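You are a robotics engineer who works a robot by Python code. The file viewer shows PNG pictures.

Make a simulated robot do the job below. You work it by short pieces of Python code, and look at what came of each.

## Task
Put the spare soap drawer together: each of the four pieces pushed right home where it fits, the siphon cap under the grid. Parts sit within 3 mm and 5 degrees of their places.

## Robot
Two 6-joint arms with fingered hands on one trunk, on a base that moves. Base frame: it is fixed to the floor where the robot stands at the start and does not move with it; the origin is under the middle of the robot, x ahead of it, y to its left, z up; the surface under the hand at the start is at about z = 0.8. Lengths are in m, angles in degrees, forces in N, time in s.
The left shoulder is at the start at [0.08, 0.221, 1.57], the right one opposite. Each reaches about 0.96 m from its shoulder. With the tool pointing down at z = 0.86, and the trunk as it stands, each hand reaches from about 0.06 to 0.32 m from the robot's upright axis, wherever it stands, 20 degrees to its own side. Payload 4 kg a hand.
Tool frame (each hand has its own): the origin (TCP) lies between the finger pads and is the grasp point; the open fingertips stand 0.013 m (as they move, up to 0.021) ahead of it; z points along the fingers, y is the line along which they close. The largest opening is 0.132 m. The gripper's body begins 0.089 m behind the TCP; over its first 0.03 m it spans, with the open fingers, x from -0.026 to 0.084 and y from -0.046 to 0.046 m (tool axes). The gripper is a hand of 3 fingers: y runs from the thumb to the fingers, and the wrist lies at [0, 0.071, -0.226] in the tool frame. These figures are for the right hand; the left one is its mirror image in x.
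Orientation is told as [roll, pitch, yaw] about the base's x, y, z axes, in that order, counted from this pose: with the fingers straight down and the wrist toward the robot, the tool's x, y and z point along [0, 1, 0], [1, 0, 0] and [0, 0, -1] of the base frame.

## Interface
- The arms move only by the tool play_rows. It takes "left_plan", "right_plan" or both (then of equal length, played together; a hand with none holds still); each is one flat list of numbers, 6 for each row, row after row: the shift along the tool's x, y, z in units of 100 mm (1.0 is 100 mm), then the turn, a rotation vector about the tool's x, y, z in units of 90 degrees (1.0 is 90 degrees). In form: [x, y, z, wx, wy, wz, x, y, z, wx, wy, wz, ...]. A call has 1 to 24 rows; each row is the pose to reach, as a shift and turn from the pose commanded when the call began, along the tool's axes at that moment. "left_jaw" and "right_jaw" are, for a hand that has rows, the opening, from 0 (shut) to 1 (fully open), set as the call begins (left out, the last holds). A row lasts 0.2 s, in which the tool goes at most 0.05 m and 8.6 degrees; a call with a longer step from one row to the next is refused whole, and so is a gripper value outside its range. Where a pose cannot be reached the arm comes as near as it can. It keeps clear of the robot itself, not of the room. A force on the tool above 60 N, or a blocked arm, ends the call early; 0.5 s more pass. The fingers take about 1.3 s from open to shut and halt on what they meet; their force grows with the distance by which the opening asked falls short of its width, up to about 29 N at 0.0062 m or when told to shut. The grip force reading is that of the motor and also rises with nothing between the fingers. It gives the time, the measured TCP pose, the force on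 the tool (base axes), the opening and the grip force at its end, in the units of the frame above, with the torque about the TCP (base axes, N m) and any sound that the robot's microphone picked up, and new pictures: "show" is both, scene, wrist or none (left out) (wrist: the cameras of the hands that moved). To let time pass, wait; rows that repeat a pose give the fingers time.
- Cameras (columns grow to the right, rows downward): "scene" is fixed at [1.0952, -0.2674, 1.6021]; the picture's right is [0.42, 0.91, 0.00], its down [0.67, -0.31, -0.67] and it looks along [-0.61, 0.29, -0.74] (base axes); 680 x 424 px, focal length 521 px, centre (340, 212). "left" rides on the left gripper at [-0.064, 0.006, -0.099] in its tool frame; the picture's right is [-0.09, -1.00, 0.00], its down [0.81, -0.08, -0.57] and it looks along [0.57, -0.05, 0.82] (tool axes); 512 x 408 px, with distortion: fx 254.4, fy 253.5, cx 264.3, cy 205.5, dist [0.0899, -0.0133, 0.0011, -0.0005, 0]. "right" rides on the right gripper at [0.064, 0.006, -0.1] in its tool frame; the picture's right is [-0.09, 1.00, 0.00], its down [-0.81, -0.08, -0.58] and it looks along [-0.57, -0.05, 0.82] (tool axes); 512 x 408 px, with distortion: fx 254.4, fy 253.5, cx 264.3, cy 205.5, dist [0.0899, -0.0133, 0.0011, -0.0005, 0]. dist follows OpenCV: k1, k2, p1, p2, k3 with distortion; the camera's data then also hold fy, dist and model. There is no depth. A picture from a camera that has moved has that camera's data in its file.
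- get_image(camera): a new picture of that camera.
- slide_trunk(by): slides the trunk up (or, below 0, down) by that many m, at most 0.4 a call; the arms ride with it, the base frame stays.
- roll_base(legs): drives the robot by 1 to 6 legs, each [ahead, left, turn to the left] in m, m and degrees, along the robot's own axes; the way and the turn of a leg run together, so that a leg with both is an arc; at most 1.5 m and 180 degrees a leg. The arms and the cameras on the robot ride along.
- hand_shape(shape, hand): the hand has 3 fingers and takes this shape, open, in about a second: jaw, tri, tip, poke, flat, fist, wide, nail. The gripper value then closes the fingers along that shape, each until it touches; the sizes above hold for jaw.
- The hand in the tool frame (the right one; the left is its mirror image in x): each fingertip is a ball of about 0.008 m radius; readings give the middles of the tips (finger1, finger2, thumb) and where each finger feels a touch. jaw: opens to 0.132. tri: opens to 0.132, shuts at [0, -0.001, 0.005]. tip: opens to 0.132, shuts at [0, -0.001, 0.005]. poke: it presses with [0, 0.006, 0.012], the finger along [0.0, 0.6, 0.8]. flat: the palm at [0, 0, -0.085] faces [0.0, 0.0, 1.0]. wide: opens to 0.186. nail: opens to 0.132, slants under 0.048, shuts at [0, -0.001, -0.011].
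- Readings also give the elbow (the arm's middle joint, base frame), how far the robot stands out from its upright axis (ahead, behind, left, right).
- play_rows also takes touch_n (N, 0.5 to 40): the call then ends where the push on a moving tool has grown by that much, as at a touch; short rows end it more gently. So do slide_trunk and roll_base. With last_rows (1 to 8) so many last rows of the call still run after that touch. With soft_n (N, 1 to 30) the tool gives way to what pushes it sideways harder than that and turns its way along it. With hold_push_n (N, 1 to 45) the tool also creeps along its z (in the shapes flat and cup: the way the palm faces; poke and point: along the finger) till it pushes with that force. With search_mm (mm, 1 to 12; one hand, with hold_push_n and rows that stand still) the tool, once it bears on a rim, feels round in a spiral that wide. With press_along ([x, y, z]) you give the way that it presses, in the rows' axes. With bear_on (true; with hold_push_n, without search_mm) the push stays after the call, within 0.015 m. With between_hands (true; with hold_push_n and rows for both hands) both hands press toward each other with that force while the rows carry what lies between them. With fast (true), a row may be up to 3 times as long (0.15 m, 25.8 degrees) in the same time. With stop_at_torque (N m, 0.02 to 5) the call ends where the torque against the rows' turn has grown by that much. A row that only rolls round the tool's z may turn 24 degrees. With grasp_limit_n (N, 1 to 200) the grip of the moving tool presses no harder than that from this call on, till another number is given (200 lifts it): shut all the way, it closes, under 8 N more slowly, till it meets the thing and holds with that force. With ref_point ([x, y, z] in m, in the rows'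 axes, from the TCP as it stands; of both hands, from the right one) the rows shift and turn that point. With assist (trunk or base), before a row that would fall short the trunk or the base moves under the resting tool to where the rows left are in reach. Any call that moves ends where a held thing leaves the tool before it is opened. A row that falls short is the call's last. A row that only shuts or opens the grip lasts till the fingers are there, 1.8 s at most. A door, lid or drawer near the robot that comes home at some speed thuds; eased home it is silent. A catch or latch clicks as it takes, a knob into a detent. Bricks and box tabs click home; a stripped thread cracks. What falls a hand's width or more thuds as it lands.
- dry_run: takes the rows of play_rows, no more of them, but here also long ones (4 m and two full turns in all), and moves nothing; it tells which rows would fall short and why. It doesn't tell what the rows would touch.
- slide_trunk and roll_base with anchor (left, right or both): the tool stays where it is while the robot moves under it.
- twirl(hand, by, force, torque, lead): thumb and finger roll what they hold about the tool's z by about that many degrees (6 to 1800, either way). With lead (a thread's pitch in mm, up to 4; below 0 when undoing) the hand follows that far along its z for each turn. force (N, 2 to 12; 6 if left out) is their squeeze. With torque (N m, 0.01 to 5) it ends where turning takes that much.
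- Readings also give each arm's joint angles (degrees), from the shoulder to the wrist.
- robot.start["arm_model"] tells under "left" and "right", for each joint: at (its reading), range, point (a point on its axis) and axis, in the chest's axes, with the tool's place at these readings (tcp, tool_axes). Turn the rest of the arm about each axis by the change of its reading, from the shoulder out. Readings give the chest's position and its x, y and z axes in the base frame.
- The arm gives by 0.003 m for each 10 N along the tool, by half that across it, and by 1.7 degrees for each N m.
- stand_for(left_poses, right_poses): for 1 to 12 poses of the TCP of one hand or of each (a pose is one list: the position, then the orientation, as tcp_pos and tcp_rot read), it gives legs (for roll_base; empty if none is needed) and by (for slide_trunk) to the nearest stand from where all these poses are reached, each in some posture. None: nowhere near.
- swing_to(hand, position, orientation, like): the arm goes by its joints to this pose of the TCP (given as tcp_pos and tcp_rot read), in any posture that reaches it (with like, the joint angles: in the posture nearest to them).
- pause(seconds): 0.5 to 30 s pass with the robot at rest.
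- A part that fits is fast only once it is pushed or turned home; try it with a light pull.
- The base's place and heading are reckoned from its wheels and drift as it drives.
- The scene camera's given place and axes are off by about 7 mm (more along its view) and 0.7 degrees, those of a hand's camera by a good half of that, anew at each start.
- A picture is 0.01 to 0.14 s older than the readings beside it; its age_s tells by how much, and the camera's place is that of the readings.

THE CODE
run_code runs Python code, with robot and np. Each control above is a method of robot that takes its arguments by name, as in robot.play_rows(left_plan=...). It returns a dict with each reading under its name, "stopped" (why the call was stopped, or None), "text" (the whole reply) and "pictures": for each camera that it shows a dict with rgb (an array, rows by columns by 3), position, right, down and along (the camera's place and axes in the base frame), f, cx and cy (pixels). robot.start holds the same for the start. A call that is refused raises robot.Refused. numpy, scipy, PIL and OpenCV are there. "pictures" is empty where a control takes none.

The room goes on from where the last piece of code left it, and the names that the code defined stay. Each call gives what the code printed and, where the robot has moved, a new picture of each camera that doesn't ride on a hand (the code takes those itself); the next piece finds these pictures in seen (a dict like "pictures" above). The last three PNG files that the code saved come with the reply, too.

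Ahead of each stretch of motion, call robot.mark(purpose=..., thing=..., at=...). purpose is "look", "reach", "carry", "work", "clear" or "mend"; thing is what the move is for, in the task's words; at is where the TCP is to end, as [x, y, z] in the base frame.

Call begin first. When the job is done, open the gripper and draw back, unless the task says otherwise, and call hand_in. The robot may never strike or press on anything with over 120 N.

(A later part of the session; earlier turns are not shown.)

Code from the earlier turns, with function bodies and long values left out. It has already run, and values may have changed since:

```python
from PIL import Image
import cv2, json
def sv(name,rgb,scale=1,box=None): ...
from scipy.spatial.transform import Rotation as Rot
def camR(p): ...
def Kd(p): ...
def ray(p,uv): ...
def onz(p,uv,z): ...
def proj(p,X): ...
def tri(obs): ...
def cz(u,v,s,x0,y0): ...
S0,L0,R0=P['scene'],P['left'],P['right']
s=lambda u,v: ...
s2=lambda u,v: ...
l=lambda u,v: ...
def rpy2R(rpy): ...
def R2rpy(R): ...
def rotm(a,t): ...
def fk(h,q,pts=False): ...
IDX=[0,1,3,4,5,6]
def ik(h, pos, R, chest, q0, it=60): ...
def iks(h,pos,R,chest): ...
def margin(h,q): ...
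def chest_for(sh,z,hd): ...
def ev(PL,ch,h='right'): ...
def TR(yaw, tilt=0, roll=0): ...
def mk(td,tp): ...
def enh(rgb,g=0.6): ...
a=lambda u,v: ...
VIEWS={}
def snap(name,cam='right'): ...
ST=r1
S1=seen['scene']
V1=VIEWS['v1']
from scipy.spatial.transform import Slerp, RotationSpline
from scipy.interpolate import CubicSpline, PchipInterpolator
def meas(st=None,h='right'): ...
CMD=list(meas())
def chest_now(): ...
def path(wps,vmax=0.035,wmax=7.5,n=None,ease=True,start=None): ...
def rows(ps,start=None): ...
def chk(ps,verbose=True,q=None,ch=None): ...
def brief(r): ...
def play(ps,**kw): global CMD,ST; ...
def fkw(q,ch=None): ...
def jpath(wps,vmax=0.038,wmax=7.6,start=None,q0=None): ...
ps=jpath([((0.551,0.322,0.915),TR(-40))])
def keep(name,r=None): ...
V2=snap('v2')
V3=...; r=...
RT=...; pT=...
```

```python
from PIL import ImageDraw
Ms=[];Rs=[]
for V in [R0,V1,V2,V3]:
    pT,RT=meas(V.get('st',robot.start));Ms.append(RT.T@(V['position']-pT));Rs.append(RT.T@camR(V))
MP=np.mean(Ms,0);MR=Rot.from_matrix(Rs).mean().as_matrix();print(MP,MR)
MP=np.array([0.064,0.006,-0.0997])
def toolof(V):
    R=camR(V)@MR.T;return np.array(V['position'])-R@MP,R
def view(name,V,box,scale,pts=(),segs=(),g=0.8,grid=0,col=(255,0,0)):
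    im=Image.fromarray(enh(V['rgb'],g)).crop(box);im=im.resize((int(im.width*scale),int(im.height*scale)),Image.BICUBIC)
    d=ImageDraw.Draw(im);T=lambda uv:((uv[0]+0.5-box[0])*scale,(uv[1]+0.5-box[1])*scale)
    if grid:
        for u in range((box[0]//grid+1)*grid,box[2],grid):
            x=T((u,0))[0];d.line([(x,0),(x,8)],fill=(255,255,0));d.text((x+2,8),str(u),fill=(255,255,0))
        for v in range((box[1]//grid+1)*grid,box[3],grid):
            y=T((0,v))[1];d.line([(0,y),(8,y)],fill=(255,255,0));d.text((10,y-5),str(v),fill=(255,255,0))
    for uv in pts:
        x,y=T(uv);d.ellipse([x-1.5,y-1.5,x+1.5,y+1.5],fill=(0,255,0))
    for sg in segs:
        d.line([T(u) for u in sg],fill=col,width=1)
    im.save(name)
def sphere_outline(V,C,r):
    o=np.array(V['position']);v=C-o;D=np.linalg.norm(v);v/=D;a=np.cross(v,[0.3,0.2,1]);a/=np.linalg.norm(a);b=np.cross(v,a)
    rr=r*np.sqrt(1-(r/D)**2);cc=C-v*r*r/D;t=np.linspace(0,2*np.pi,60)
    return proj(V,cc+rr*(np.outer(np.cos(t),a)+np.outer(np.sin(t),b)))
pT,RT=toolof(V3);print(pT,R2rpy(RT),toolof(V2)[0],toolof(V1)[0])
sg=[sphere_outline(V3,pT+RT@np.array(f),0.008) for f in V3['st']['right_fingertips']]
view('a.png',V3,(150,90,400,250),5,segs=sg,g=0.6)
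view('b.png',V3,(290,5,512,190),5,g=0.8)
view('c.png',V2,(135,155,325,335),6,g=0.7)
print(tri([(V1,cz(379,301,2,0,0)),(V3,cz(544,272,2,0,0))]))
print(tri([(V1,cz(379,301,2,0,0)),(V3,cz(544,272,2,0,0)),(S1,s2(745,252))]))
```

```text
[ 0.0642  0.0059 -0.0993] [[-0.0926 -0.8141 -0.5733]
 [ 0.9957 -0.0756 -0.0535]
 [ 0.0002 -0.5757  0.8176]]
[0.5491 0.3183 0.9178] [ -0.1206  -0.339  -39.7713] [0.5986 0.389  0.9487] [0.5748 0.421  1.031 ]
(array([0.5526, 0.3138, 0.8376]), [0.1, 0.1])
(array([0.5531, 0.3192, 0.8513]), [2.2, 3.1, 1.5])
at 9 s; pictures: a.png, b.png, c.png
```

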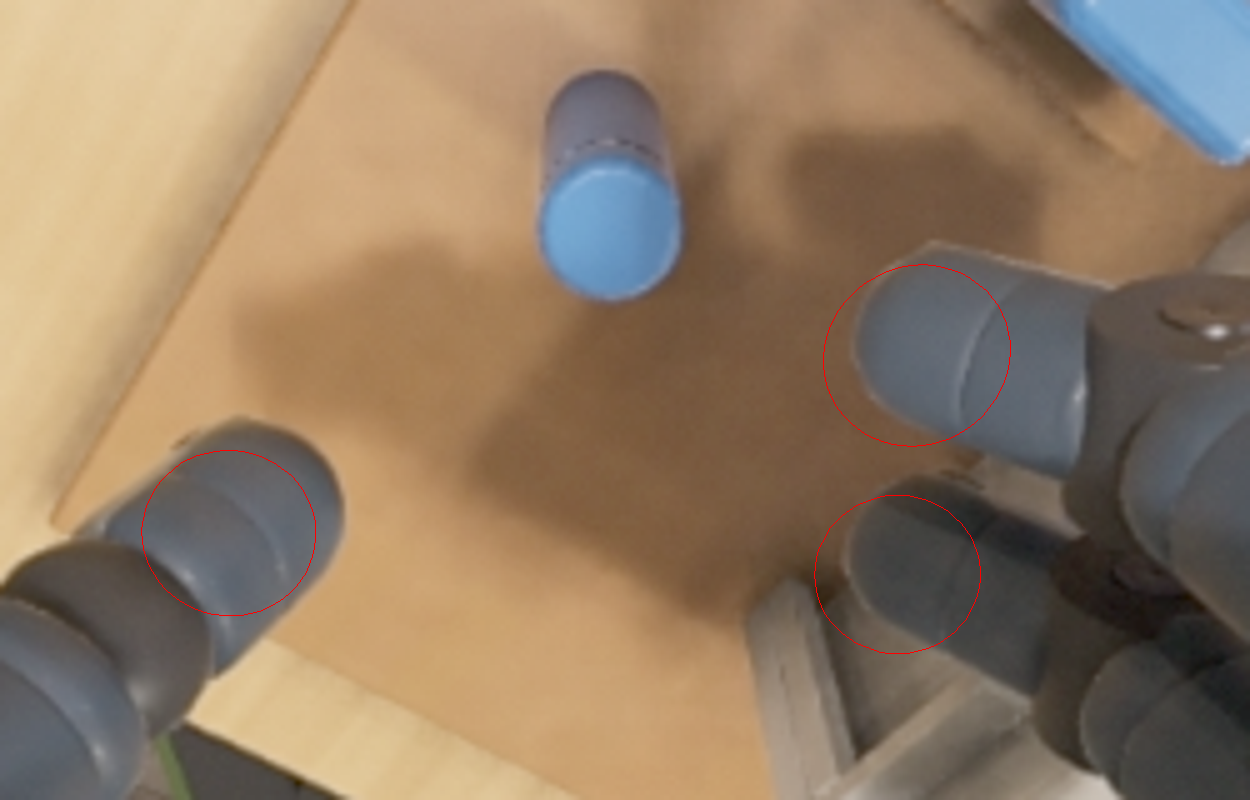

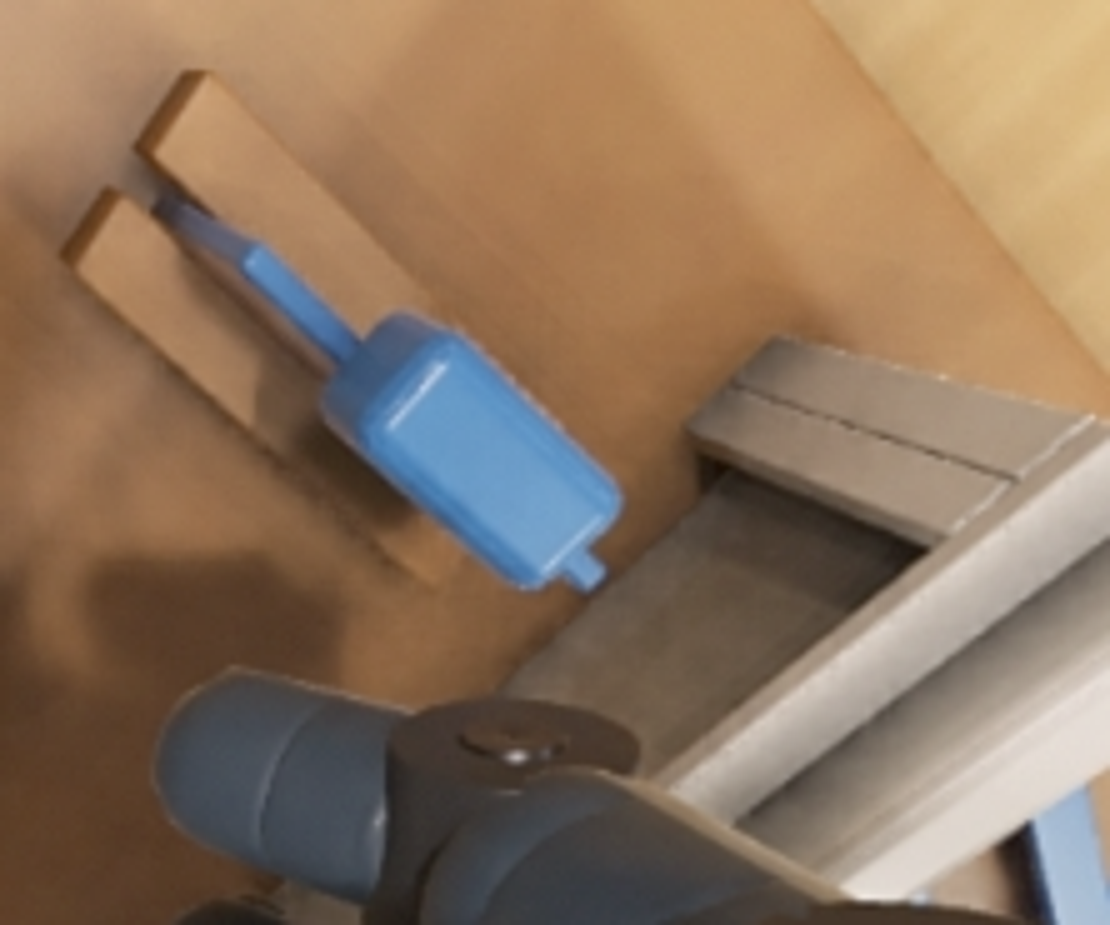

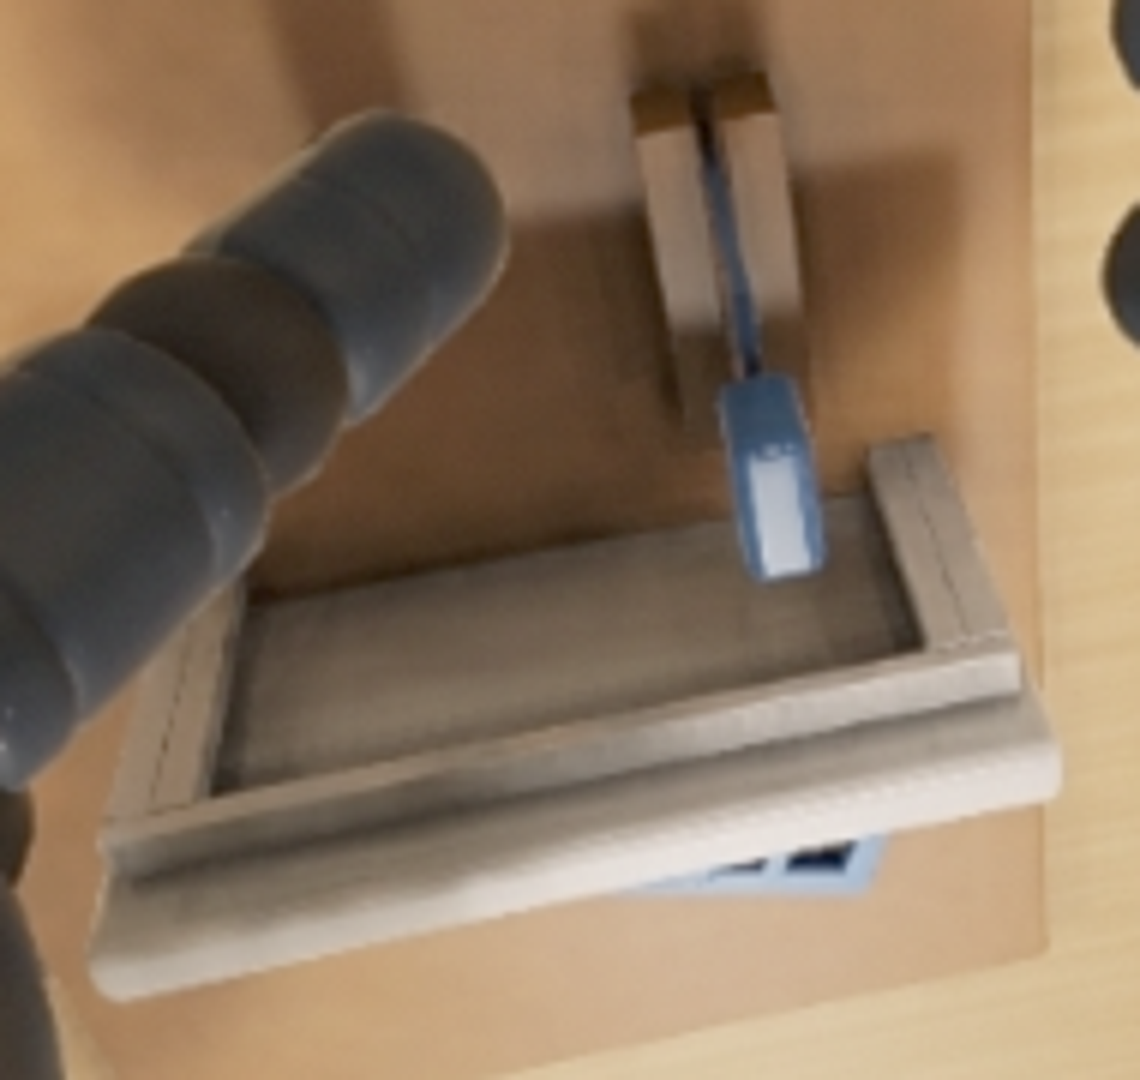

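```python
def und(V,uv):
    K,d=Kd(V);return cv2.undistortPointsIter(np.array(uv,float).reshape(-1,1,2),K,d,None,None,(3,100,1e-9))[:,0]
def rv(v):
    t=np.linalg.norm(v)
    if t<1e-12: return np.eye(3)
    return rotm(v/t,t)
def Rz(a): c,s_=np.cos(a),np.sin(a);return np.array([[c,-s_,0],[s_,c,0],[0,0,1.]])
class BA:
    def __init__(s): s.x={};s.pr={};s.obs={};s.tool={}
    def add(s,k,v,sig=None,mean=None):
        v=np.atleast_1d(np.array(v,float));s.x[k]=v
        if sig is not None: s.pr[k]=(v.copy() if mean is None else np.array(mean,float),np.ones(len(v))*np.array(sig,float))
    def addview(s,n,sp=0.0008,sr=0.0025):
        V=VIEWS[n]
        if 'dist' in V:
            p1,R1=toolof(V);p2,R2=meas(V['st']);s.tool[n]=((p1+p2)/2,Rot.from_matrix([R1,R2]).mean().as_matrix())
            s.add('d_'+n,np.zeros(6),[sp]*3+[sr]*3)
    def toolpose(s,n,x=None):
        x=x or s.x;p,R=s.tool[n];d=x['d_'+n]
        if n=='r0':
            o=x['odo'];Q=Rz(o[2]);p=Q@p+[o[0],o[1],0];R=Q@R
        return p+d[:3],rv(d[3:])@R
    def cam(s,n,x=None):
        x=x or s.x;V=VIEWS[n]
        if n in s.tool:
            p,R=s.toolpose(n,x);m=x['mount'];return p+R@(MP+m[:3]),R@rv(m[3:])@MR
        d=x['scene'];return V['position']+d[:3],rv(d[3:])@camR(V)
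    def V(s,n):
        p,R=s.cam(n);V=dict(VIEWS[n]);V.update(position=p,right=R[:,0],down=R[:,1],along=R[:,2]);return V
    def res(s,x,keys=None,split=False):
        C={};out={}
        for k,(n,fn) in s.obs.items():
            if keys is not None and k not in keys: continue
            if n is not None and n not in C: C[n]=s.cam(n,x)
            out[k]=np.ravel(fn(x,*(C[n] if n else (None,None))))
        return out
    def solve(s,free=None,it=8,c=1.5,verbose=True):
        free=free or list(s.x);
        class Tr(dict):
            def __getitem__(d,k): d.used.add(k);return dict.__getitem__(d,k)
        dep={k:set() for k in free};act=[]
        for k,(n,fn) in s.obs.items():
            t=Tr(s.x);t.used=set();fn(t,*(s.cam(n,t) if n else (None,None)))
            u=[a for a in t.used if a in dep]
            for a in u: dep[a].add(k)
            if u: act.append(k)
        act=set(act);off={};N=0
        for k in free: off[k]=N;N+=len(s.x[k])
        for _ in range(it):
            r0=s.res(s.x,act);ro={};M=0
            for k,v in r0.items(): ro[k]=M;M+=len(v)
            r=np.concatenate(list(r0.values()));J=np.zeros((M,N))
            for k in free:
                for i in range(len(s.x[k])):
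                    x=dict(s.x);x[k]=s.x[k].copy();x[k][i]+=1e-6
                    for kk,v in s.res(x,dep[k]).items(): J[ro[kk]:ro[kk]+len(v),off[k]+i]=(v-r0[kk])/1e-6
            w=1/np.sqrt(1+(r/c)**2) if _>0 else 1/np.sqrt(1+(r/(4*c))**2)
            H=(J*w[:,None]**2).T@J+np.eye(N)*1e0;g=(J*w[:,None]**2).T@r
            for k in free:
                if k in s.pr:
                    m,sg=s.pr[k];ii=np.arange(len(m))+off[k];H[ii,ii]+=1/sg**2;g[ii]+=(s.x[k]-m)/sg**2
            dx=-np.linalg.solve(H,g)
            for k in free: s.x[k]=s.x[k]+dx[off[k]:off[k]+len(s.x[k])]
            if np.abs(dx).max()<2e-6: break
        Cv=np.linalg.inv(H);s.sd={k:np.sqrt(np.diag(Cv))[off[k]:off[k]+len(s.x[k])] for k in free};s.Cv=Cv;s.off=off
        s.r=s.res(s.x,act)
        if verbose: print('rms',np.sqrt(np.mean(np.concatenate(list(s.r.values()))**2)),'it',_)
    def point(s,n,name,uv,sig=0.6,fn=None):
        V=VIEWS[n];m=und(V,uv)[0];f=V['f']
        fn=fn or (lambda x:x[name])
        def o(x,p,R):
            X=R.T@(fn(x)-p);return (X[:2]/X[2]-m)*f/sig
        s.obs[(n,name)]=(n,o)
B=BA();B.add('mount',np.zeros(6),[0.003]*3+[0.006]*3);B.add('scene',np.zeros(6),[0.008]*3+[0.012]*3);B.add('odo',np.zeros(3),[0.005,0.005,0.01])
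R0['st']={k:v for k,v in robot.start.items() if k not in('pictures','text')};VIEWS['r0']=R0;VIEWS['s0']=S0
for n in ['v1','v2','v3','r0']: B.addview(n)
b3=lambda u,v:cz(u,v,5,290,5);c2=lambda u,v:cz(u,v,6,135,155);c1=lambda u,v:cz(u,v,7,95,115);h2=lambda u,v:cz(u,v,2,0,0);s9=lambda u,v:cz(u,v,9,400,170)
PTS={'m1':{'v1':h2(215,66),'v2':h2(82,331),'v3':h2(321,388),'s1':s2(600,127)},
'm2':{'v1':h2(575,321),'v2':h2(612,252),'s1':s2(1000,462)},
'm3':{'v1':h2(370,562),'v2':c2(1047,948),'s1':s2(392,840)},
'm4':{'v1':h2(87,454),'v2':h2(328,693),'v3':h2(761,618),'s1':s2(30,415)},
't1':{'v3':h2(108,343),'s1':(474,144.5)},
'Ato':{'v3':b3(208,73),'v2':c2(778,110),'v1':c1(1045,358),'s1':s9(1017,437)},
'Ati':{'v3':b3(150,160),'v2':c2(717,121)},
'Abo':{'v3':b3(187,70),'v2':c2(765,73),'v1':c1(1050,330)},
'Bti':{'v3':b3(122,194),'v2':c2(693,123)},
'Bto':{'v3':b3(75,273),'v2':c2(637,135),'v1':c1(935,292)},
'Bbo':{'v3':b3(61,256),'v2':c2(630,95),'v1':c1(947,265)},
'pbo':{'v3':b3(775,336),'v2':c2(930,435),'v1':c1(925,680)},
'pbi':{'v3':b3(688,430),'v2':c2(868,452)},
'pti':{'v3':b3(945,540),'v2':c2(925,652),'v1':c1(828,812)},
'pto':{'v3':b3(1090,415),'v2':c2(1010,632)},
'ptt':{'v2':c2(1020,652),'v1':c1(888,858),'s1':s9(866,550)},
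'cap':{'v1':c1(662,247),'v3':cz(610,230,5,150,90),'s1':s9(800,185)},
'dvc':{'v3':b3(595,577),'v1':c1(785,668),'s1':s9(812,400)},
}
for k,o in PTS.items():
    B.add(k,tri([(VIEWS[n],uv) for n,uv in o.items()])[0])
    for n,uv in o.items(): B.point(n,k,uv)
# fingertips in the tool frame (ball centres as seen)
def tipobs(n,i,uv,sig=2.0):
    V=VIEWS[n];m=und(V,uv)[0];f=np.array(V['st']['right_fingertips'][i])
    def o(x,p,R):
        mm=x['mount'];X=(rv(mm[3:])@MR).T@(f-MP-mm[:3]);return (X[:2]/X[2]-m)*254/sig
    B.obs[(n,'tip%d'%i)]=(n,o)
t5=lambda u,v:cz(u,v,5,150,90)
tipobs('v3',0,t5(947,338));tipobs('v3',1,t5(928,555));tipobs('v3',2,t5(258,505))
B.solve()
for k in B.x: print(k,B.x[k],B.sd[k])
print({k:v.round(1) for k,v in B.r.items() if np.abs(v).max()>1.2})
```

```text
rms 0.39036003653977636 it 7
mount [-0.0019 -0.0028  0.0003  0.0024 -0.0046 -0.0027] [0.0009 0.0007 0.0012 0.003  0.0035 0.0047]
scene [ 0.0004 -0.0005  0.0012  0.0024 -0.001   0.0025] [0.0056 0.0066 0.0062 0.0056 0.006  0.0053]
odo [0. 0. 0.] [0.005 0.005 0.01 ]
d_v1 [ 0.0003  0.0001  0.0001  0.0004 -0.0002  0.0018] [0.0007 0.0007 0.0007 0.0022 0.0023 0.0019]
d_v2 [-0.     -0.0002 -0.0002 -0.0012 -0.0003  0.0002] [0.0006 0.0006 0.0006 0.0021 0.0022 0.0019]
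d_v3 [-0.0003  0.0001  0.0001  0.0008  0.0003 -0.0017] [0.0007 0.0007 0.0007 0.0023 0.0024 0.002 ]
d_r0 [0. 0. 0. 0. 0. 0.] [0.0008 0.0008 0.0008 0.0025 0.0025 0.0025]
m1 [0.4285 0.3407 0.8125] [0.0013 0.0011 0.0025]
m2 [0.6592 0.3765 0.8097] [0.0012 0.0012 0.0027]
m3 [0.7086 0.0668 0.8107] [0.0019 0.0026 0.0026]
m4 [0.4777 0.0346 0.8143] [0.0019 0.0026 0.0026]
t1 [0.3775 0.4173 0.8036] [0.0038 0.0017 0.0043]
Ato [0.6178 0.3361 0.8277] [0.0009 0.0011 0.0024]
Ati [0.6083 0.3342 0.8272] [0.0009 0.0012 0.0031]
Abo [0.6182 0.3359 0.8137] [0.001  0.0012 0.0031]
Bti [0.604  0.334  0.8273] [0.0008 0.0012 0.0031]
Bto [0.5948 0.3316 0.8264] [0.0008 0.0012 0.0029]
Bbo [0.595  0.3323 0.8138] [0.0008 0.0012 0.0031]
pbo [0.6554 0.2551 0.8156] [0.0018 0.003  0.0048]
pbi [0.6426 0.2519 0.8156] [0.0016 0.0031 0.0049]
pti [0.6418 0.2523 0.8701] [0.0016 0.0033 0.004 ]
pto [0.6562 0.2544 0.869 ] [0.0019 0.0033 0.0041]
ptt [0.6568 0.2537 0.8728] [0.0012 0.0017 0.0021]
cap [0.5523 0.3189 0.855 ] [0.0008 0.0011 0.0023]
dvc [0.6156 0.2731 0.8672] [0.0009 0.0015 0.0022]
{('v1', 'm1'): array([-1.5,  0.1]), ('v2', 'pti'): array([ 1.3, -0. ])}
at 9 s; pictures: none, as the robot has not moved
```

```python
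def goto_rel(n,pT,RT):
    # commanded pose that brings the tool, as estimated in view n (taken at the present CMD), to (pT,RT)
    p,R=B.toolpose(n);dR=RT@R.T
    return (CMD[0]+pT-p,dR@CMD[1])
RT=TR(-40);cap=B.x['cap']
tgt=np.array([cap[0],cap[1],cap[2]-0.008])-RT@np.array([-0.0004,0.0018,0])
g=goto_rel('v3',tgt,RT);print(tgt,g[0],R2rpy(g[1]))
ps=path([((g[0][0],g[0][1],0.885),g[1]),g],vmax=0.022)
r=play(ps,right_jaw=0.26)
V4=snap('v4');B.addview('v4');print(ST['right_fingertips'],toolof(V4)[0],R2rpy(toolof(V4)[1]))
def cyl_segs(V,top,r,h,ax=np.array([0,0,1.])):
    a=np.cross(ax,[1,0.1,0]);a/=np.linalg.norm(a);b=np.cross(ax,a);t=np.linspace(0,2*np.pi,50)
    c=r*(np.outer(np.cos(t),a)+np.outer(np.sin(t),b));return [proj(V,top+c),proj(V,top-ax*h+c)]
Vc=B.V('v4');pT,RT_=B.toolpose('v4')
sg=[sphere_outline(Vc,pT+RT_@np.array(f),0.008) for f in ST['right_fingertips']]+cyl_segs(Vc,cap,0.009,0.044)
view('a.png',V4,(170,90,370,250),6,segs=sg,g=0.6)
sv('b.png',enh(V4['rgb'],0.8),2)
```

```text
[0.5512 0.3203 0.847 ] [0.5535 0.3237 0.8444] [  0.1335   0.2771 -40.1137]
{'stopped': None, 'time_s': 10.5, 'right_tcp_pos': [0.5515, 0.3203, 0.844], 'right_tcp_rot': [-0.1, 0.4, -39.9], 'right_wrist_force': [0.4, 0.0, -0.8], 'right_moment': [-0.01, 0.02, -0.01], 'right_finger_gap': 0.0331, 'right_gripper_force': 0.1, 'right_joint angles': [1.3, 22.2, 0.0, 52.8, 41.2, -79.3, 79.0]}
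{"right joints allow a turn about the tool's z of": [70.0, -50.0]}
[[0.0125, 0.024, 0.005], [-0.0122, 0.0253, 0.0049], [0.0002, -0.0256, 0.0037]] [0.5511 0.3205 0.8446] [  0.0183   0.3333 -39.7986]
at 10 s; pictures: scene, a.png, b.png
```

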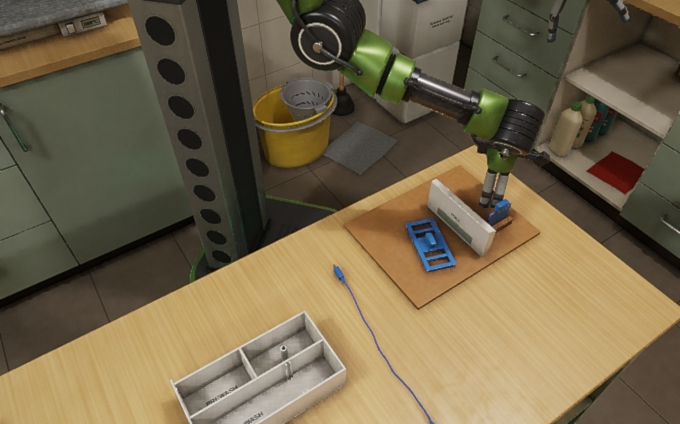

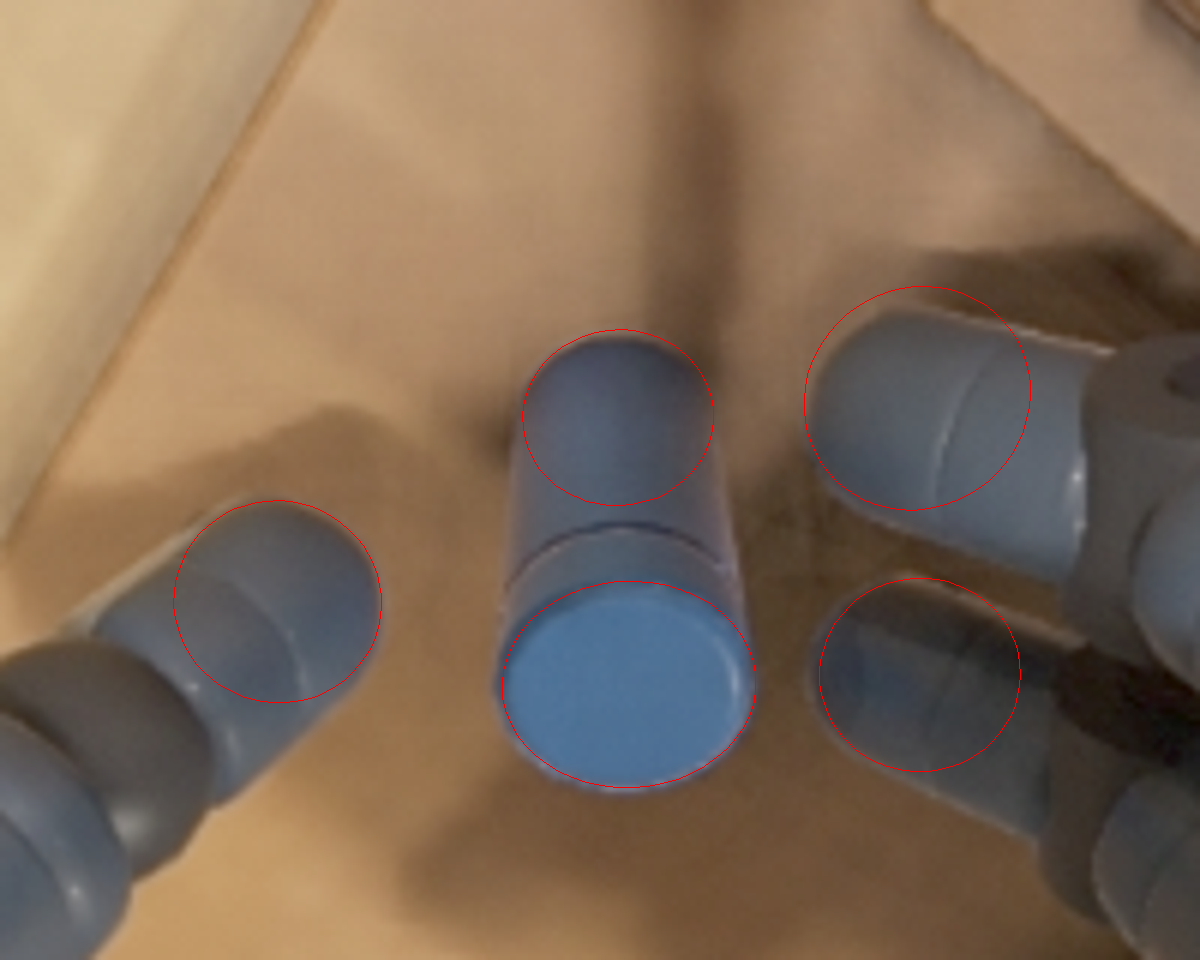

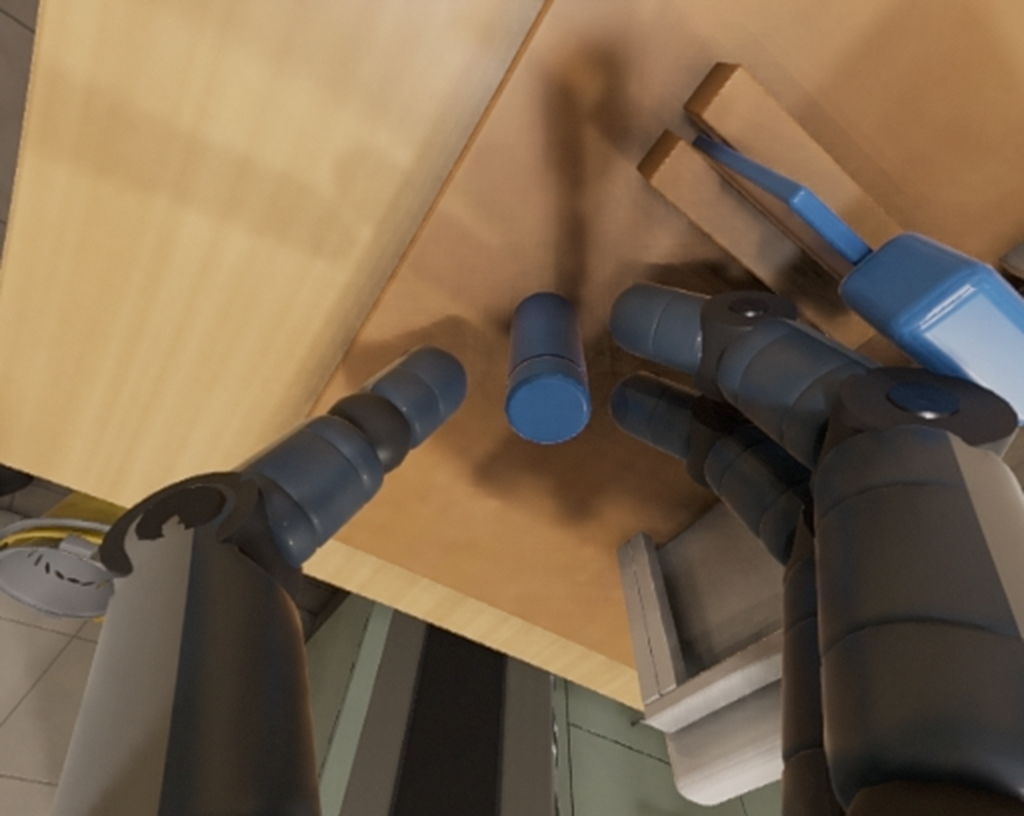

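```python
pT,RT_=B.toolpose('v4');print(RT_.T@(cap-pT))
r=play([tuple(CMD)],right_jaw=0.0)
print(r['text'])
V5=snap('v5');B.addview('v5')
Vc=B.V('v5');pT,RT_=B.toolpose('v5')
sg=[sphere_outline(Vc,pT+RT_@np.array(f),0.008) for f in ST['right_fingertips']]+cyl_segs(Vc,cap,0.009,0.044)
view('a.png',V5,(170,90,370,250),6,segs=sg,g=0.6)
```

```text
[-0.0005  0.0017 -0.0107]
{'stopped': None, 'time_s': 12.1, 'right_tcp_pos': [0.5516, 0.3206, 0.8441], 'right_tcp_rot': [-0.1, 0.4, -39.9], 'right_wrist_force': [0.9, -0.3, -0.3], 'right_moment': [0.02, -0.01, 0.0], 'right_finger_gap': 0.0091, 'right_gripper_force': 21.7, 'right_joint angles': [1.3, 22.2, 0.0, 52.8, 41.2, -79.3, 79.0]}
{'left_mean force': [0.06, -0.08, 0.05], 'right_mean force': [0.13, 0.13, 0.12], 'right_touch': [[0.0062, 0.004, 0.0032], [-0.0097, 0.0107, 0.0047], [-0.002, -0.0042, 0.0037]], "right joints allow a turn about the tool's z of": [70.0, -50.0]}
time_s: 12.1
left_tcp_pos: [0.3537, 0.6778, 1.0326]
left_tcp_rot: [0.1, -28.5, 50.3]
left_wrist_force: [1.1, -0.2, -0.5]
left_mean force: [0.06, -0.08, 0.05]
left_moment: [0.0, -0.01, -0.02]
left_finger_gap: 0.1321
left_gripper_force: 0.0
left_shape: jaw
left_fingertips: [[-0.0117, 0.0745, 0.0053], [0.012, 0.0739, 0.0044], [-0.0003, -0.0739, 0.0039]]
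left_joint angles: [0.0, 36.8, 0.0, 62.1, 0.0, -110.3, 0.0]
left_elbow: [0.0996, 0.3768, 1.2517]
right_tcp_pos: [0.5516, 0.3206, 0.8441]
right_tcp_rot: [-0.1, 0.4, -39.9]
right_wrist_force: [0.9, -0.3, -0.3]
right_mean force: [0.13, 0.13, 0.12]
right_moment: [0.02, -0.01, 0.0]
right_finger_gap: 0.0091
right_gripper_force: 21.7
right_shape: jaw
right_fingertips: [[0.0128, 0.0032, 0.0025], [-0.0125, 0.0154, 0.0061], [-0.0003, -0.0111, 0.0017]]
right_touch: [[0.0062, 0.004, 0.0032], [-0.0097, 0.0107, 0.0047], [-0.002, -0.0042, 0.0037]]
right_joint angles: [1.3, 22.2, 0.0, 52.8, 41.2, -79.3, 79.0]
right_elbow: [0.3941, 0.0294, 1.1957]
right joints allow a turn about the tool's z of: [70.0, -50.0]
trunk travel left (down, up): [-0.783, 0.057]
robot x, y, heading: [0.0542, -0.0245, 49.9]
stands out: [0.808, 0.29, 0.293, 0.294]
chest position: [0.0606, -0.0187, 1.5304]
chest axes: [[0.6401, 0.7683, -0.0033], [-0.7683, 0.6401, 0.0], [0.0021, 0.0026, 1.0]]
at 12 s; pictures: scene, a.png
```

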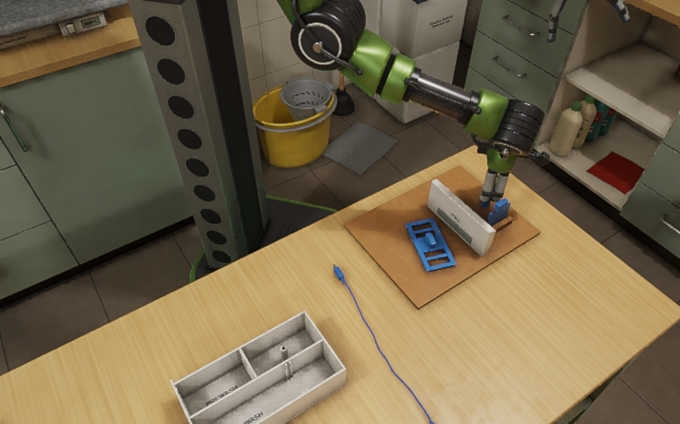

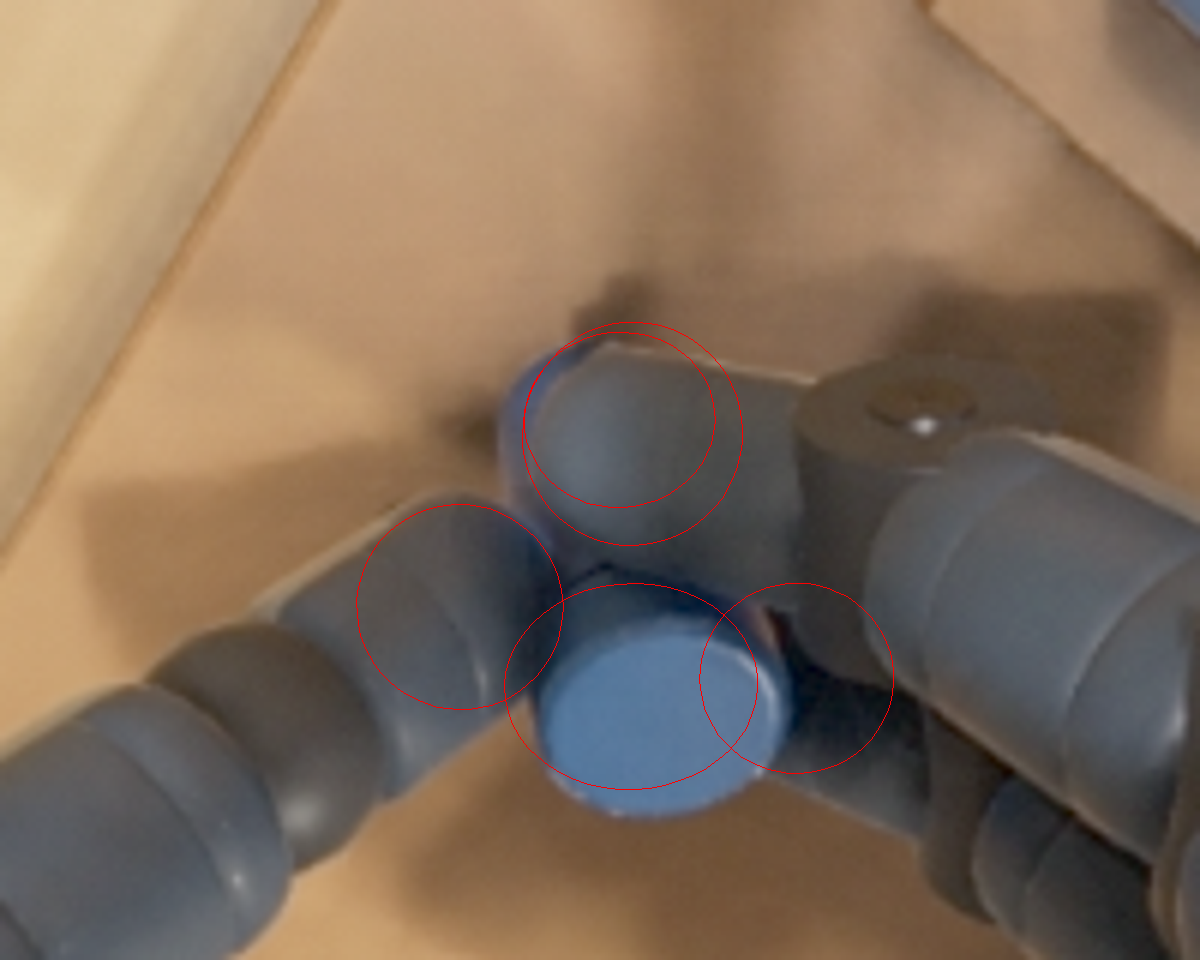

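```python
from scipy.ndimage import map_coordinates, gaussian_filter1d
def fproj(V,p,R,X):
    Xc=(X-p)@R;xy=Xc[:,:2]/Xc[:,2:3];K,d=Kd(V);x,y=xy.T;r2=x*x+y*y;k=1+d[0]*r2+d[1]*r2*r2
    return np.c_[K[0,0]*(x*k+2*d[2]*x*y+d[3]*(r2+2*x*x))+K[0,2],K[1,1]*(y*k+d[2]*(r2+2*y*y)+2*d[3]*x*y)+K[1,2]]
B.cur={}
def curve(n,name,fn,w=2.5,mode='col',pol=0,sig=0.3,neff=5,thr=3,mask=None,ext=True):
    B.cur[(n,name)]=dict(fn=fn,w=w,mode=mode,pol=pol,sig=sig,neff=neff,thr=thr,mask=mask)
    if ext: extract(n,name)
def extract(n,name,w=None):
    c=B.cur[(n,name)];fn=c['fn'];w=w or c['w'];V=VIEWS[n];p,R=B.cam(n)
    X=fn(B.x,p);uv=fproj(V,p,R,X);t=np.gradient(uv,axis=0);t/=np.linalg.norm(t,axis=1)[:,None]+1e-12;nr=np.c_[-t[:,1],t[:,0]]
    H,W=V['rgb'].shape[:2];ok=(uv[:,0]>3)&(uv[:,0]<W-4)&(uv[:,1]>3)&(uv[:,1]<H-4)&(((X-p)@R)[:,2]>0.02)
    if c['mask'] is not None: ok&=c['mask'](uv)
    ss=np.arange(-w-1.5,w+1.51,0.125);im=V['rgb'].astype(float)
    prof=0
    for dt in(-0.7,0,0.7):
        Q=uv[:,None,:]+ss[None,:,None]*nr[:,None,:]+dt*t[:,None,:]
        prof=prof+np.stack([map_coordinates(im[:,:,k],[Q[...,1],Q[...,0]],order=3,mode='nearest') for k in range(3)],-1)/3
    g=gaussian_filter1d(prof,3,axis=1,order=1)*8
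    md=c['mode']
    if md=='col': G=np.linalg.norm(g,axis=2)/np.sqrt(3)
    elif md=='ridge': G=c['pol']*-gaussian_filter1d(prof@[.3,.59,.11],6,axis=1,order=2)*64
    else:
        G=g@{'lum':np.array([.3,.59,.11]),'blue':np.array([-.7,0,.7]),'b':np.array([0,0,1.]),'r':np.array([1.,0,0])}[md];G=G*c['pol'] if c['pol'] else np.abs(G)
    G2=np.where(np.abs(ss)<=w,G,-1e9);i=G2.argmax(1);ar=np.arange(len(i))
    a,b,cc=G[ar,i-1],G[ar,i],G[ar,i+1];ok&=(b>=a)&(b>=cc)&(b>c['thr'])
    off=ss[i]+0.125*np.clip(0.5*(a-cc)/(a-2*b+cc-1e-9),-1,1)
    ob=(uv+off[:,None]*nr)[ok];nn=nr[ok];N=ok.sum();c['ob']=ob;c['off']=off[ok]
    if N<2: B.obs.pop((n,name),None);return
    sc=1/c['sig']*np.sqrt(min(1,c['neff']/N));c['sc']=sc
    def o(x,p,R): return ((fproj(V,p,R,fn(x,p)[ok])-ob)*nn).sum(1)*sc
    B.obs[(n,name)]=(n,o)
def reext(views=None,pref='',w=None):
    for (n,name) in list(B.cur):
        if (views is None or n in views) and name.startswith(pref): extract(n,name,w)
def drop(n,pref):
    for k in list(B.cur):
        if k[0]==n and k[1].startswith(pref): B.cur.pop(k);B.obs.pop(k,None)
def show(f,n,box,scale,pref='',g=0.7,extra=(),lines=True,grid=0):
    V=VIEWS[n];p,R=B.cam(n);sg=[];pts=[]
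    for (m,name),c in B.cur.items():
        if m==n and name.startswith(pref):
            if lines: sg.append(fproj(V,p,R,c['fn'](B.x,p)))
            pts+=list(c.get('ob',[]))
    sg+=[fproj(V,p,R,np.array(e)) for e in extra]
    view(f,V,box,scale,pts=pts,segs=sg,g=g,grid=grid)
def report(views=None,pref='',thr=0.0):
    r=B.res(B.x,[k for k in B.cur if k in B.obs and (views is None or k[0] in views) and k[1].startswith(pref)])
    o=[]
    for k,v in r.items():
        v=v/B.cur[k]['sc']
        if abs(np.median(v))>=thr or v.std()>2*thr: o.append('%s/%s n%d %.2f±%.2f'%(k[0],k[1],len(v),np.median(v),v.std()))
    print(' | '.join(o))
# cap model: top centre, axis (up), radius, length
def capframe(top,ax,p):
    ax=ax/np.linalg.norm(ax);d=p-top;d=d-ax*(d@ax);D=np.linalg.norm(d);a=d/D;return ax,a,np.cross(ax,a),D
def cap_curves(n,get,parts,mask=None,w=2.0):
    def arc(dz,dr,t0,t1,N=24):
        def f(x,p):
            top,ax=get(x);r,h,e=x['capdim'];ax,a,b,D=capframe(top,ax,p);t=np.radians(np.linspace(t0,t1,N))
            return top-ax*dz(h,e)+(r-dr(e))*(np.outer(np.cos(t),a)+np.outer(np.sin(t),b))
        return f
    def side(sn,f0,f1):
        def f(x,p):
            top,ax=get(x);r,h,e=x['capdim'];ax,a,b,D=capframe(top,ax,p);c=r/D
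            return top+r*(c*a+sn*np.sqrt(1-c*c)*b)-np.outer(np.linspace(f0,f1,14)*h,ax)
        return f
    for nm,sp in parts.items():
        if nm.startswith('top'): fn=arc(lambda h,e:0.4*e,lambda e:0.2*e,*sp)
        elif nm.startswith('bot'): fn=arc(lambda h,e:h,lambda e:0,*sp)
        else: fn=side(*sp)
        curve(n,'cap_'+nm,fn,w=w,mode='col',mask=mask)
B.add('capdim',[0.0093,0.044,0.0015],[0.002,0.005,0.0005]);B.add('cap0',B.x['cap'])
up=np.array([0,0,1.])
for n in ['v1','v3','v4']:
    cap_curves(n,lambda x:(x['cap0'],up),{'top':(95,265),'bot':(-70,70),'sl':(1,0.1,0.95),'sr':(-1,0.1,0.95)})
for k,uv in {'Ato':(741,66),'Ati':(699,115),'Abo':(716,62),'Bti':(680,139),'Bto':(649,180),'Bbo':(638,168)}.items(): B.point('v4',k,h2(*uv),sig=0.8)
for _ in range(2): B.solve();reext()
print(B.x['capdim'],B.sd['capdim'],B.x['cap0'],B.sd['cap0'],B.x['mount']);report()
show('a.png','v4',(230,130,320,235),9)
B.tool['v5']=B.tool['v4']
B.add('cap5',np.r_[B.x['cap0']+TR(-40)@[-0.003,0.0025,0],(TR(-40)@[-0.06,0.1,0])[:2]])
B.obs['tie5']=(None,lambda x,p,R:(x['d_v5']-x['d_v4'])/np.array([1e-4]*3+[3e-4]*3))
g5=lambda x:(x['cap5'][:3],np.r_[x['cap5'][3:],1])
cap_curves('v5',g5,{'top':(95,265),'bot':(-75,-5)},w=3)
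show('b.png','v5',(230,130,320,235),9)
```

```text
rms 0.748543514242991 it 7
rms 0.6896091772914122 it 7
[0.0092 0.044  0.0015] [0.0001 0.0006 0.0004] [0.5526 0.3191 0.8569] [0.0006 0.0008 0.0016] [-0.0014 -0.003  -0.0001 -0.0001 -0.005  -0.0019]
v1/cap_top n24 -0.09±0.37 | v1/cap_bot n24 -0.04±0.59 | v1/cap_sl n13 -0.05±0.48 | v1/cap_sr n14 0.21±0.56 | v3/cap_top n24 -0.13±0.26 | v3/cap_bot n24 -0.01±0.07 | v3/cap_sl n14 0.26±0.21 | v3/cap_sr n14 -0.13±0.46 | v4/cap_top n24 0.06±0.26 | v4/cap_bot n24 0.05±0.16 | v4/cap_sl n14 -0.37±0.64 | v4/cap_sr n14 -0.17±0.53
at 12 s; pictures: a.png, b.png
```

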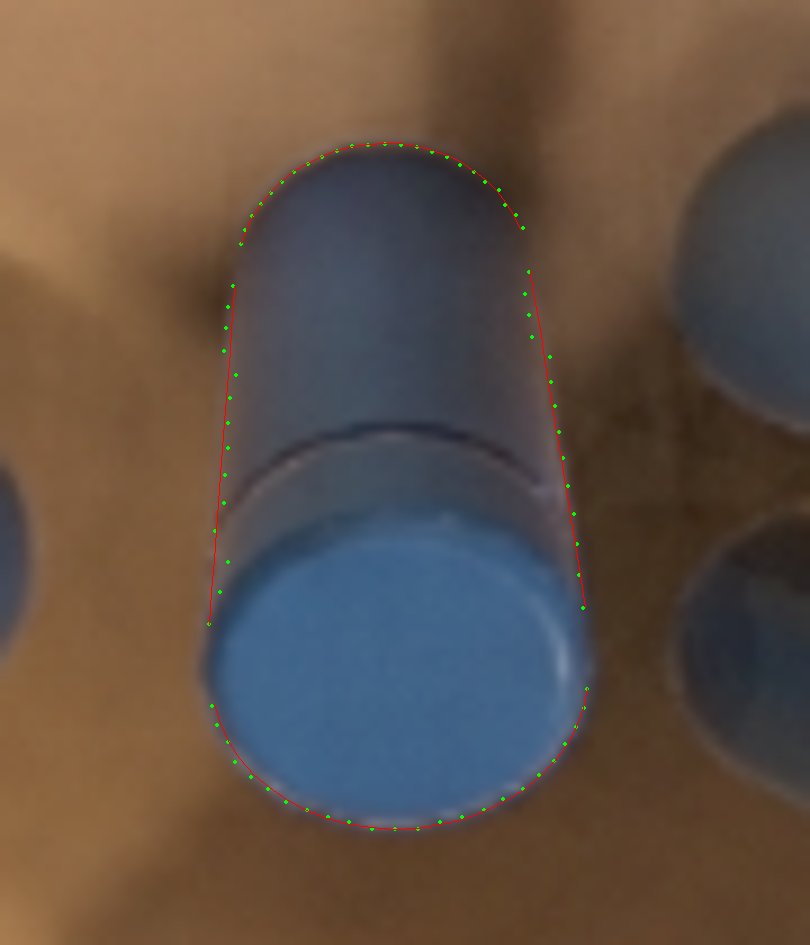

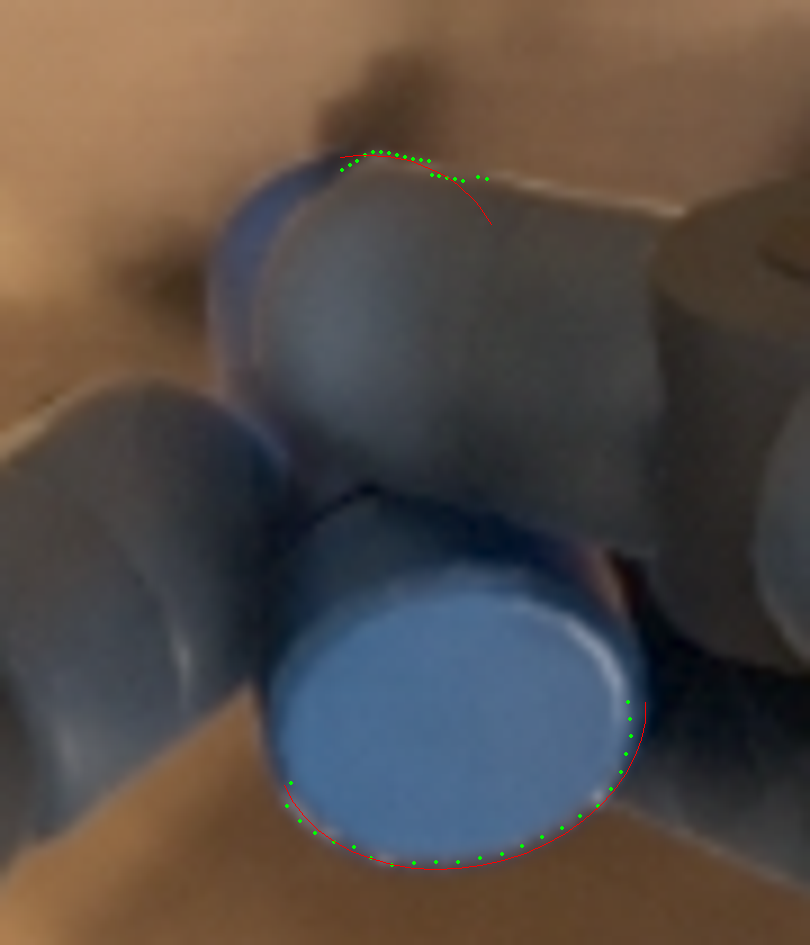

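```python
drop('v5','cap_')
def tool2w(x,n,P_):
    p,R=B.toolpose(n,x);return p+np.asarray(P_)@R.T
def caph(n,key):
    def g(x):
        p,R=B.toolpose(n,x);c=x[key];return p+R@c[:3],R@np.r_[c[3:],-1]
    return g
B.x.pop('cap5')
B.add('caph',[-0.003,0.0045,-0.012,-0.06,0.11],[0.01,0.01,0.002,0.2,0.2])
cap_curves('v5',caph('v5','caph'),{'top':(95,200),'top2':(200,270),'bot':(0,80),'sl':(1,0.72,0.97),'sl2':(1,0.04,0.12),'sr':(-1,0.05,0.3)},w=3)
B.cur[('v5','cap_top2')].update(mode='b',pol=0)
for _ in range(3): B.solve(['caph']);reext(['v5'],w=1.5)
print(B.x['caph'],B.sd['caph']);report(['v5'])
c=B.x['caph'];ax=np.r_[c[3:],-1];ax/=np.linalg.norm(ax);print('bottom',c[:3]-ax*0.044,'tilt',np.degrees(np.arccos(-ax[2])))
print('world bottom',tool2w(B.x,'v5',c[:3]-ax*0.044),B.x['cap0']-[0,0,0.044])
for t in ST['right_touch']+ST['right_fingertips']:
    d=np.array(t)-c[:3];print(np.linalg.norm(d-ax*(d@ax)))
show('b.png','v5',(230,130,320,235),9)
sv('s.png',enh(seen['scene']['rgb']),14,(460,170,525,230))
```

```text
rms 1.1517477845837558 it 7
rms 0.9029874567373664 it 7
rms 0.8773458640637792 it 7
[-0.0019  0.004  -0.0136 -0.0426  0.0936] [0.0003 0.     0.0003 0.006  0.0026]
v5/cap_top n24 0.12±0.51 | v5/cap_top2 n20 0.04±0.54 | v5/cap_bot n24 -0.01±0.07 | v5/cap_sl n14 0.10±0.83 | v5/cap_sl2 n14 0.01±0.12 | v5/cap_sr n11 -0.19±0.22
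bottom [-0.     -0.0001  0.0302] tilt 5.871387563044398
world bottom [0.5511 0.3205 0.8141] [0.5526 0.3191 0.8129]
0.00752401333241998
0.011976338671415147
0.0066145800699428286
0.013997944362266788
0.017429204829863973
0.013639021240103274
at 12 s; pictures: b.png, s.png
```

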